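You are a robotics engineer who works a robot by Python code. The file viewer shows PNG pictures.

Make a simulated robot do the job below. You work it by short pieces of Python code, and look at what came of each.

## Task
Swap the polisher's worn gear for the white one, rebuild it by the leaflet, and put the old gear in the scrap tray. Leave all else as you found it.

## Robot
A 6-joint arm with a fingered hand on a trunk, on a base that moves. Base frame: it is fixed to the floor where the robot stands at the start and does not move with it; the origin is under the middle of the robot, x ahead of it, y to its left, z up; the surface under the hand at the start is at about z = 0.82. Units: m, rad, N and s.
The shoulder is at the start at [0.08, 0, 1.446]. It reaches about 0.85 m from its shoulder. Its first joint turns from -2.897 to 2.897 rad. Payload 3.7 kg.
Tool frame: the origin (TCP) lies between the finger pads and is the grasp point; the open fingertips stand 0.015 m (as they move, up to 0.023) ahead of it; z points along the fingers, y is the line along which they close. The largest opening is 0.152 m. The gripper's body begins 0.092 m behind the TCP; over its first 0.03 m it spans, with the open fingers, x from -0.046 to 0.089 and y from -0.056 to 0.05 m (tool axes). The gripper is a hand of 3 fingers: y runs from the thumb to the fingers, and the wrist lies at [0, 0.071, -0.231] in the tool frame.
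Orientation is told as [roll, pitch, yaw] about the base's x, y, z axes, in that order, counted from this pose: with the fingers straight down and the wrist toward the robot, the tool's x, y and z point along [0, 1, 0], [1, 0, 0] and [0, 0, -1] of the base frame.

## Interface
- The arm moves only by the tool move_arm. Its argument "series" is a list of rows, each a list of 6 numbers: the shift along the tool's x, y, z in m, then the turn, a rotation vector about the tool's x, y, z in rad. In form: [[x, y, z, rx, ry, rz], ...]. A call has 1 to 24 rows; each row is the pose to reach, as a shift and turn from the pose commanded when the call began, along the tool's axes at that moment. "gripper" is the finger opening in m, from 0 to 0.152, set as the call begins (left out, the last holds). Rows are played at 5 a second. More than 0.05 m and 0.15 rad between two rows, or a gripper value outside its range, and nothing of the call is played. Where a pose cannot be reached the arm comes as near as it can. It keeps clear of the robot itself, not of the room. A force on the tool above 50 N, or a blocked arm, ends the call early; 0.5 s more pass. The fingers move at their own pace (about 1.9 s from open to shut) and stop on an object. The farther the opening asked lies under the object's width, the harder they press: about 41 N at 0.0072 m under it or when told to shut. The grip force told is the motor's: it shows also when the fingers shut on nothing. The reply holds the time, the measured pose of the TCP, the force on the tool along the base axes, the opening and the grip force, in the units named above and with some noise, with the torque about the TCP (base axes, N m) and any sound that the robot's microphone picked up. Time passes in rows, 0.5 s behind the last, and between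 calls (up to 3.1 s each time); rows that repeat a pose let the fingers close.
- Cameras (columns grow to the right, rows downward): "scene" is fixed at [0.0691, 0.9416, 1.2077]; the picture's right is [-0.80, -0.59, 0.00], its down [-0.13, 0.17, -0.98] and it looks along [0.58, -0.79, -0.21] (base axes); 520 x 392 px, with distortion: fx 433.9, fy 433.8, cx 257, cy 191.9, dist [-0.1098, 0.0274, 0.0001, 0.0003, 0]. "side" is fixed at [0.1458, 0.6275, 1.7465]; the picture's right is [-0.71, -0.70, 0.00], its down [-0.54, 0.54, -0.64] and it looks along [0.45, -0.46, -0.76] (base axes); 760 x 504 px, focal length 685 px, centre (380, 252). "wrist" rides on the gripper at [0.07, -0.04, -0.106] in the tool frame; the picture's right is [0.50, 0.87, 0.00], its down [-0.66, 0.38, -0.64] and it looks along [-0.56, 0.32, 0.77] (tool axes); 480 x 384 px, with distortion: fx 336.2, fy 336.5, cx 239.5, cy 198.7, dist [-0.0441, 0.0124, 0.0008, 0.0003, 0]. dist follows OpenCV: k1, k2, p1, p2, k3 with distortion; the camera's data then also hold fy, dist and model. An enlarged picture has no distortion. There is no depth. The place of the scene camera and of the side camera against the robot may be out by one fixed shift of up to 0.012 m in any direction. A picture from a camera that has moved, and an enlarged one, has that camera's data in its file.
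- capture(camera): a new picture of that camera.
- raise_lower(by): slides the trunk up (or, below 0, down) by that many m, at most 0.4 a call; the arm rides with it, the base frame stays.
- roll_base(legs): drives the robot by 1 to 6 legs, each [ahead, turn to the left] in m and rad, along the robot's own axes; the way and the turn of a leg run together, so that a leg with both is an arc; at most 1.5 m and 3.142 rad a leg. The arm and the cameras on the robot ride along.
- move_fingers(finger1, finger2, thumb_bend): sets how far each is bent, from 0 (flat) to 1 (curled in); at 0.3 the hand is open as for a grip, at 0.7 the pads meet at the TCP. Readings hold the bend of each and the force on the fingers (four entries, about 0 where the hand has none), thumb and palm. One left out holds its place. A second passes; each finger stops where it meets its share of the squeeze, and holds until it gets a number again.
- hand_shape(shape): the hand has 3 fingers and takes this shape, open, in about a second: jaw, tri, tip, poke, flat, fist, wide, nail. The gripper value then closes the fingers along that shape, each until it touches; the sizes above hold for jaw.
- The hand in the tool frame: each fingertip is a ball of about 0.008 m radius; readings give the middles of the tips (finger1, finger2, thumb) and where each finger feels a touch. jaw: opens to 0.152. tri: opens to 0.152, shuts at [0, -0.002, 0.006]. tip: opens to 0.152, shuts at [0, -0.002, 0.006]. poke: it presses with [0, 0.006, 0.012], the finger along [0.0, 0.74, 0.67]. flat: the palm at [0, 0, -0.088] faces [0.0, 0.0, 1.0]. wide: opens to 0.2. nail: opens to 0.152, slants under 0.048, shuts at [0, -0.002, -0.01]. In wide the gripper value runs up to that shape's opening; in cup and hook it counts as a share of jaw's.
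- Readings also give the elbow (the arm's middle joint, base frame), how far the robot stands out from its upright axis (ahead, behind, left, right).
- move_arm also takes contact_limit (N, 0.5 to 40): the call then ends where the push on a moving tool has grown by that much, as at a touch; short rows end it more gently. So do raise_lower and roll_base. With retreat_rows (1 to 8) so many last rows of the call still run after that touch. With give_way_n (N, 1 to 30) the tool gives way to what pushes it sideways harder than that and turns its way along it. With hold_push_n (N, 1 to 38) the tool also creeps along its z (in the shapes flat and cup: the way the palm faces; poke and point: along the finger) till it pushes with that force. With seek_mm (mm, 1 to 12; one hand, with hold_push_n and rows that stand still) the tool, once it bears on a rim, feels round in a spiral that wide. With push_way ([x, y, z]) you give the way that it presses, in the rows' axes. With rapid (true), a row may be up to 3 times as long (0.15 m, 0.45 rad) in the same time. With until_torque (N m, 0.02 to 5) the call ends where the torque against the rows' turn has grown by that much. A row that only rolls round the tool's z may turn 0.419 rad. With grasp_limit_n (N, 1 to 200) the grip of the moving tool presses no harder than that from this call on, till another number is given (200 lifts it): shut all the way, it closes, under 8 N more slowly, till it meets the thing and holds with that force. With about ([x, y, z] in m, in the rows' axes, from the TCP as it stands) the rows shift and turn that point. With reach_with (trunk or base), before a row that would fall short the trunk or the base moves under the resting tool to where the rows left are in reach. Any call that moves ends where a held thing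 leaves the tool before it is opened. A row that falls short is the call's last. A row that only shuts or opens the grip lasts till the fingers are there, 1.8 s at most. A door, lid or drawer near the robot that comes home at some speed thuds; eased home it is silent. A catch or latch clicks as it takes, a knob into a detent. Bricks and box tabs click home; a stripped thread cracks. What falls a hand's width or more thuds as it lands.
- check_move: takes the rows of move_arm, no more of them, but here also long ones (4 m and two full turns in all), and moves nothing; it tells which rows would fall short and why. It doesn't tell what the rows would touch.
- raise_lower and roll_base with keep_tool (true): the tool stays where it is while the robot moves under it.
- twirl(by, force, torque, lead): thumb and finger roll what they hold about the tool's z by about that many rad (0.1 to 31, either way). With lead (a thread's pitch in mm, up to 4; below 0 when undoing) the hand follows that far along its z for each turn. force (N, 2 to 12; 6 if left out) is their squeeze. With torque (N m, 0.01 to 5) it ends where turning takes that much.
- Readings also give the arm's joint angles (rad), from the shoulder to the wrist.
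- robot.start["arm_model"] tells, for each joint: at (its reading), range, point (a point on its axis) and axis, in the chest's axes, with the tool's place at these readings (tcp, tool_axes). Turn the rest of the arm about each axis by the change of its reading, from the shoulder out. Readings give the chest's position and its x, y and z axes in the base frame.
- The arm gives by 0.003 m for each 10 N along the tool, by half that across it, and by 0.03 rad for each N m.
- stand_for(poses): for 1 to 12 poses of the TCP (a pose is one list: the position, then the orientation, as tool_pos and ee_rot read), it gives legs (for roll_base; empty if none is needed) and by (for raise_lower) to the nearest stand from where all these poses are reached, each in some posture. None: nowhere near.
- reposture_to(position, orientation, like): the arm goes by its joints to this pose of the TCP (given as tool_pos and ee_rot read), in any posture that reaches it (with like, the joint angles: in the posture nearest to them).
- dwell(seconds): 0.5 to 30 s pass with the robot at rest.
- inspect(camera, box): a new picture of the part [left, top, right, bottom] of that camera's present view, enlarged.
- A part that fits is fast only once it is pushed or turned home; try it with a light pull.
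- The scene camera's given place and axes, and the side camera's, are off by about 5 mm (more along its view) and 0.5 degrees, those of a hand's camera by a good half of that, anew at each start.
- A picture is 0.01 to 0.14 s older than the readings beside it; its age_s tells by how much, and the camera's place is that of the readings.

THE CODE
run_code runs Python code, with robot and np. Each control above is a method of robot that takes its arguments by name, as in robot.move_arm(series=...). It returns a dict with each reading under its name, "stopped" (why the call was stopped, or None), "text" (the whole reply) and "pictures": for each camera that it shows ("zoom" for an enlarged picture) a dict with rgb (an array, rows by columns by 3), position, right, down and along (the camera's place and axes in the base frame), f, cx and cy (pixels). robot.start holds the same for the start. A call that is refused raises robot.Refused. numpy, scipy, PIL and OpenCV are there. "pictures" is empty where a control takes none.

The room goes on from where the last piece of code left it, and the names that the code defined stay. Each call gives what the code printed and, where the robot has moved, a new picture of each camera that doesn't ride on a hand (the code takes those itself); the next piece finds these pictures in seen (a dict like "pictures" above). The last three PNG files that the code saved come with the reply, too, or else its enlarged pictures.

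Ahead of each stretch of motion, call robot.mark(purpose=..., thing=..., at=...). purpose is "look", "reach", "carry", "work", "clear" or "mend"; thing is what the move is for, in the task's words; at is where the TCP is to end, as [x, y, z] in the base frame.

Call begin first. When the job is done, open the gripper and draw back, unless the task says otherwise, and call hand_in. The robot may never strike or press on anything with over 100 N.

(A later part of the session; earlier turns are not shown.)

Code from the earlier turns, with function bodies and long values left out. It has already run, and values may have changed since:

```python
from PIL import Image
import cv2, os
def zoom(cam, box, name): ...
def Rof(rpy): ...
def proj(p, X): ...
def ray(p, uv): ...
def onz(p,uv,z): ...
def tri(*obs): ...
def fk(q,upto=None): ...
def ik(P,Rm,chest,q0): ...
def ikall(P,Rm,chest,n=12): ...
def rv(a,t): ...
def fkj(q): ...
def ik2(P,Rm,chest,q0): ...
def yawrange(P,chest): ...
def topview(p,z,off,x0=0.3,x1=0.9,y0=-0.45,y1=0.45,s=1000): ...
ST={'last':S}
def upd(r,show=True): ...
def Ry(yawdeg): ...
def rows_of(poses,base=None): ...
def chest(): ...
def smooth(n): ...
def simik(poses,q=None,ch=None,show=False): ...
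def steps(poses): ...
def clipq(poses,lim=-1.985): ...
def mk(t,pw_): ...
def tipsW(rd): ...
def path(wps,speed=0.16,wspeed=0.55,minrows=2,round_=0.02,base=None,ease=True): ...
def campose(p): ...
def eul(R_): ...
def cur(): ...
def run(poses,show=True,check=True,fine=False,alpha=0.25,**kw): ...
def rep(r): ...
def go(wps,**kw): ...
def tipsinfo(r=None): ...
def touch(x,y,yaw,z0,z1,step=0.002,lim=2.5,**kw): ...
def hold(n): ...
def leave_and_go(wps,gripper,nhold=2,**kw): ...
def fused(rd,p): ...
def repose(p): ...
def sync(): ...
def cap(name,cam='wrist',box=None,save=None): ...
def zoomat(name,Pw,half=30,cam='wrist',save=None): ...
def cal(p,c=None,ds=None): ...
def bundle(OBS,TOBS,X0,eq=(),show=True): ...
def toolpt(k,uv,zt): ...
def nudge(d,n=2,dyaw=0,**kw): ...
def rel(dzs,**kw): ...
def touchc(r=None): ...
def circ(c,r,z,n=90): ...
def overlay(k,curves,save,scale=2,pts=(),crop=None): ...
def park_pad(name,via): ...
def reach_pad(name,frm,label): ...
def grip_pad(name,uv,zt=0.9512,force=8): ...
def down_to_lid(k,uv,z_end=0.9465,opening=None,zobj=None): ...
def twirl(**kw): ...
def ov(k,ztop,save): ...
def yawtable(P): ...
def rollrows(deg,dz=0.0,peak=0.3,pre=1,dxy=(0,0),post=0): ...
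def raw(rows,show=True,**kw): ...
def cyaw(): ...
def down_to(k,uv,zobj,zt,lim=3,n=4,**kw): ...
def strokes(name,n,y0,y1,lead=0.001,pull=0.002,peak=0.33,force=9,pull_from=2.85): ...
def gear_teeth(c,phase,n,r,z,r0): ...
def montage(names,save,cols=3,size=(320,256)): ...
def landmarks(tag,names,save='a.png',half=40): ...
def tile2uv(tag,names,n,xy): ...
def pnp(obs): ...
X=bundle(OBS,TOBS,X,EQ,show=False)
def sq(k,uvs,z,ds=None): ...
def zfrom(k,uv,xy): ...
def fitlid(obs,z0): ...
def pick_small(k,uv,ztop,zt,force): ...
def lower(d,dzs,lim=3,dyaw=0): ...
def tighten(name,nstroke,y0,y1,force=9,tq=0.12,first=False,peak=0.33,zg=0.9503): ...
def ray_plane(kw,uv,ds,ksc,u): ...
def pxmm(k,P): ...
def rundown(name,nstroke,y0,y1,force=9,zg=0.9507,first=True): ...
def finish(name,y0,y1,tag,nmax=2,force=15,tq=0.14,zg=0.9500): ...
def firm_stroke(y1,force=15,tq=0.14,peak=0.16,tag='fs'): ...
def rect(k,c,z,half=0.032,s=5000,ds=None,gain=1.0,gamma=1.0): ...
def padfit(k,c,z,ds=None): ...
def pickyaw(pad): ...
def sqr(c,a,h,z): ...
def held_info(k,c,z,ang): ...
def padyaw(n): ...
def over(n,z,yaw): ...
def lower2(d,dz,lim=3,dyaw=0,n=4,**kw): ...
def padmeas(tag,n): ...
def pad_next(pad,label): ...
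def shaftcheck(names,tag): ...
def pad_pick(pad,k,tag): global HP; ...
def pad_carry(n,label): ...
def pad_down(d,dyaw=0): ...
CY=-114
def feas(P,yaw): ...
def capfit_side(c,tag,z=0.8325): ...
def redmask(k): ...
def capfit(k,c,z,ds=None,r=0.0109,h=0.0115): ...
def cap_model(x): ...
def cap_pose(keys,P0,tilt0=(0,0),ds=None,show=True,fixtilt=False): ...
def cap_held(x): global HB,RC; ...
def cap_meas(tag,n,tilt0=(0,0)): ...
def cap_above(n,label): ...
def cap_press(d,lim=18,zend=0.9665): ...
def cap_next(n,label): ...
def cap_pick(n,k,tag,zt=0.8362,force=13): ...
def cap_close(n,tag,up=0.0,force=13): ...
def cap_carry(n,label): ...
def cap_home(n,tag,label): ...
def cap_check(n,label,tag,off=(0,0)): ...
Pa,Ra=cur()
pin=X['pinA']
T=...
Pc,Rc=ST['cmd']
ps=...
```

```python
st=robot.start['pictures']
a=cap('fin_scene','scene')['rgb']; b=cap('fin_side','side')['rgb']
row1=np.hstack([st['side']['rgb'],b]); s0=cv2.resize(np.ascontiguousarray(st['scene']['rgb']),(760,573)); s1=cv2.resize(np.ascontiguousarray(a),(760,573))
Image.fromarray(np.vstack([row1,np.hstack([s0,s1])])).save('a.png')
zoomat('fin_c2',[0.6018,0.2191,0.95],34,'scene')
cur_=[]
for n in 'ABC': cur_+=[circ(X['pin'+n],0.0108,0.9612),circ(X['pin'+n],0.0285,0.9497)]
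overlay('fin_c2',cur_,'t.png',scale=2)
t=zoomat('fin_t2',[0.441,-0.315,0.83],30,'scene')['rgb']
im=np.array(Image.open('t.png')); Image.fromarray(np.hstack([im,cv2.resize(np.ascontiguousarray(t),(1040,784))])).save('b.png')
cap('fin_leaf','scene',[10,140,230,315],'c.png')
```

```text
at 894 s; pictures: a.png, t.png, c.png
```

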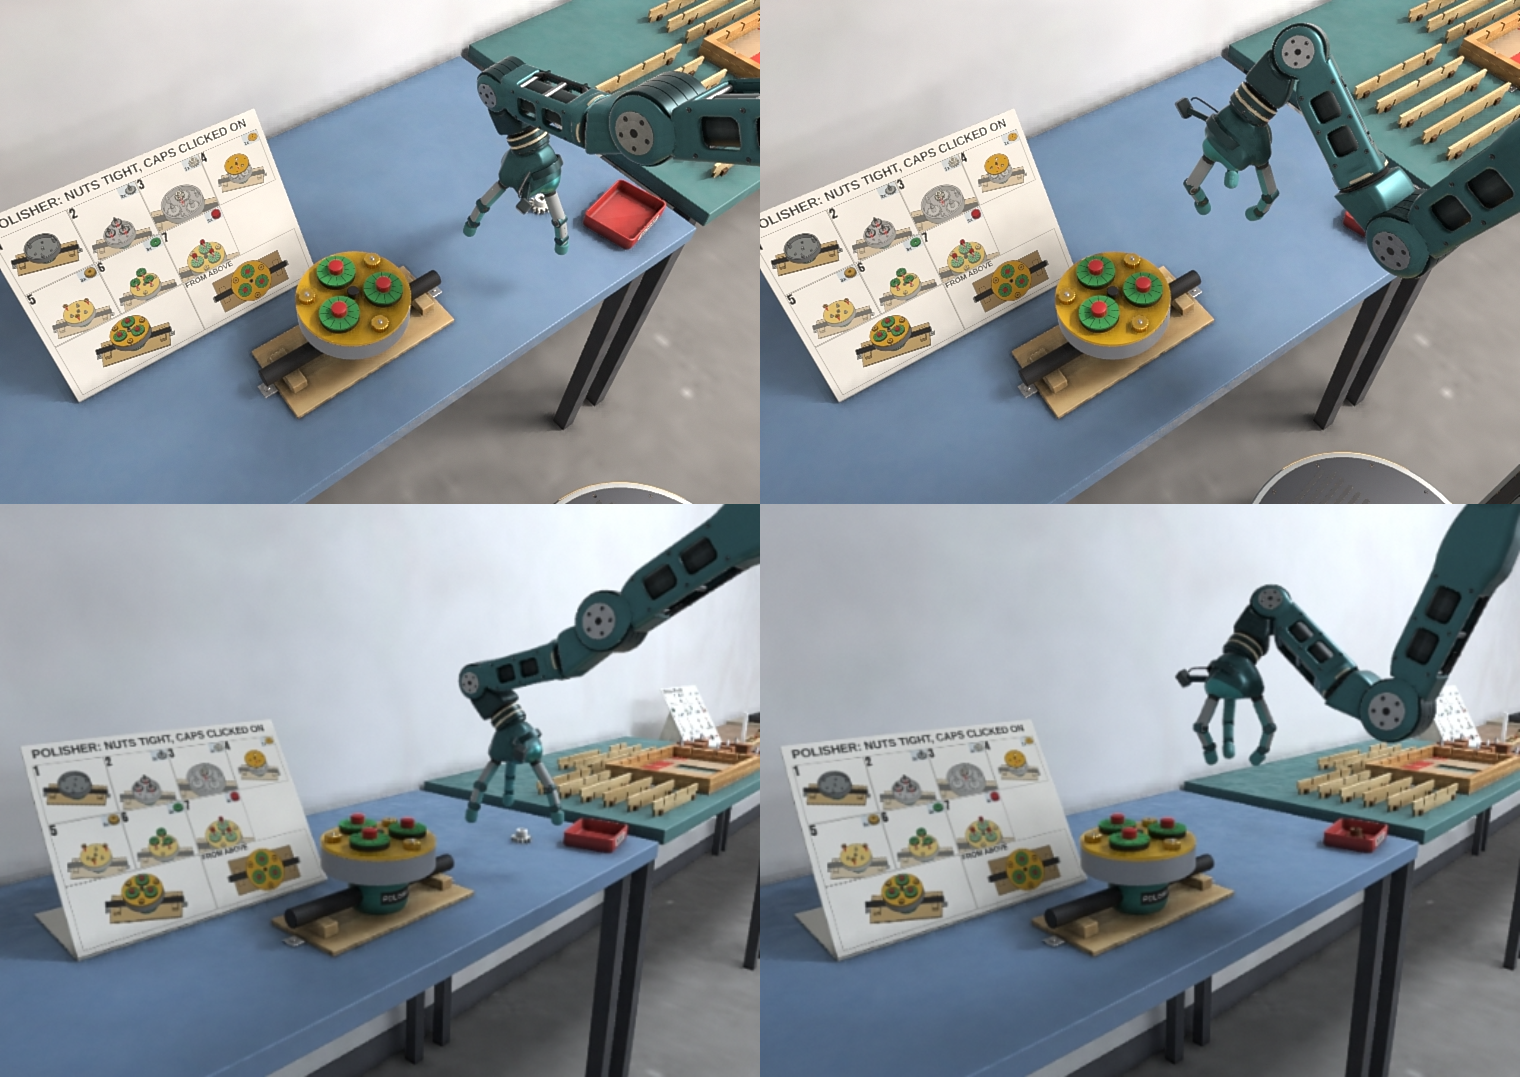

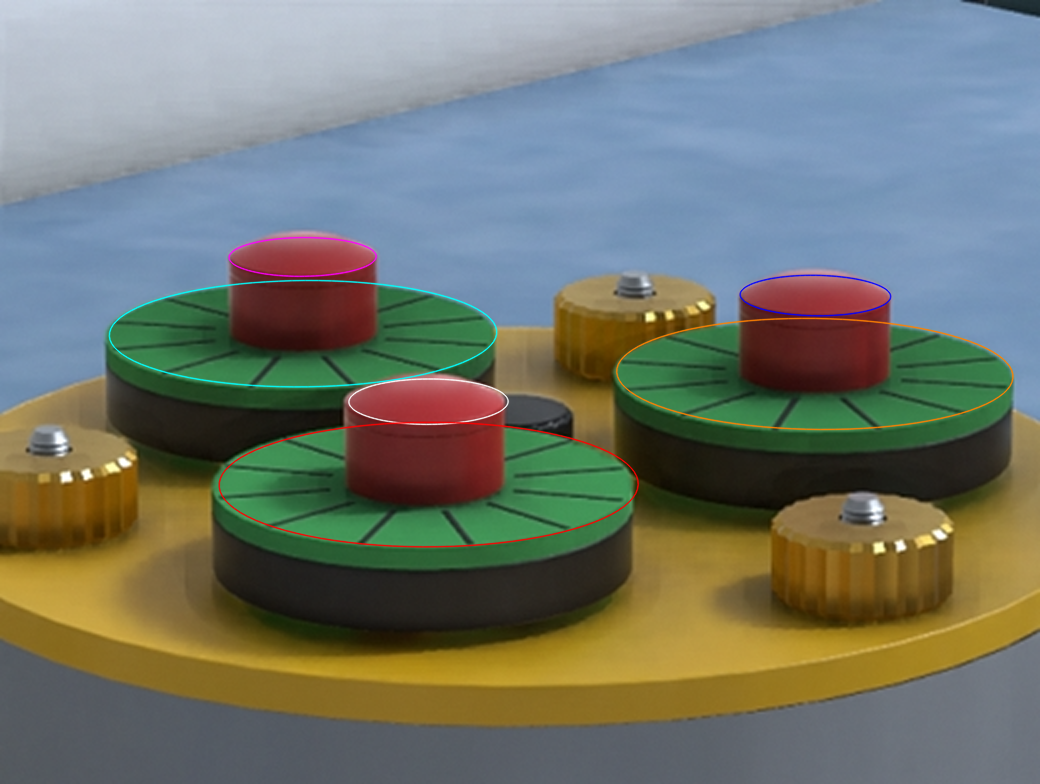

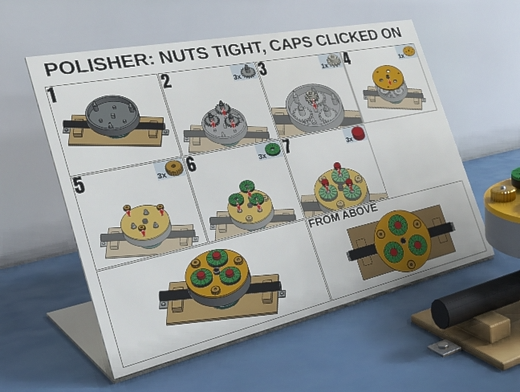

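Request:
hand_in()

```text
Handed in.
```

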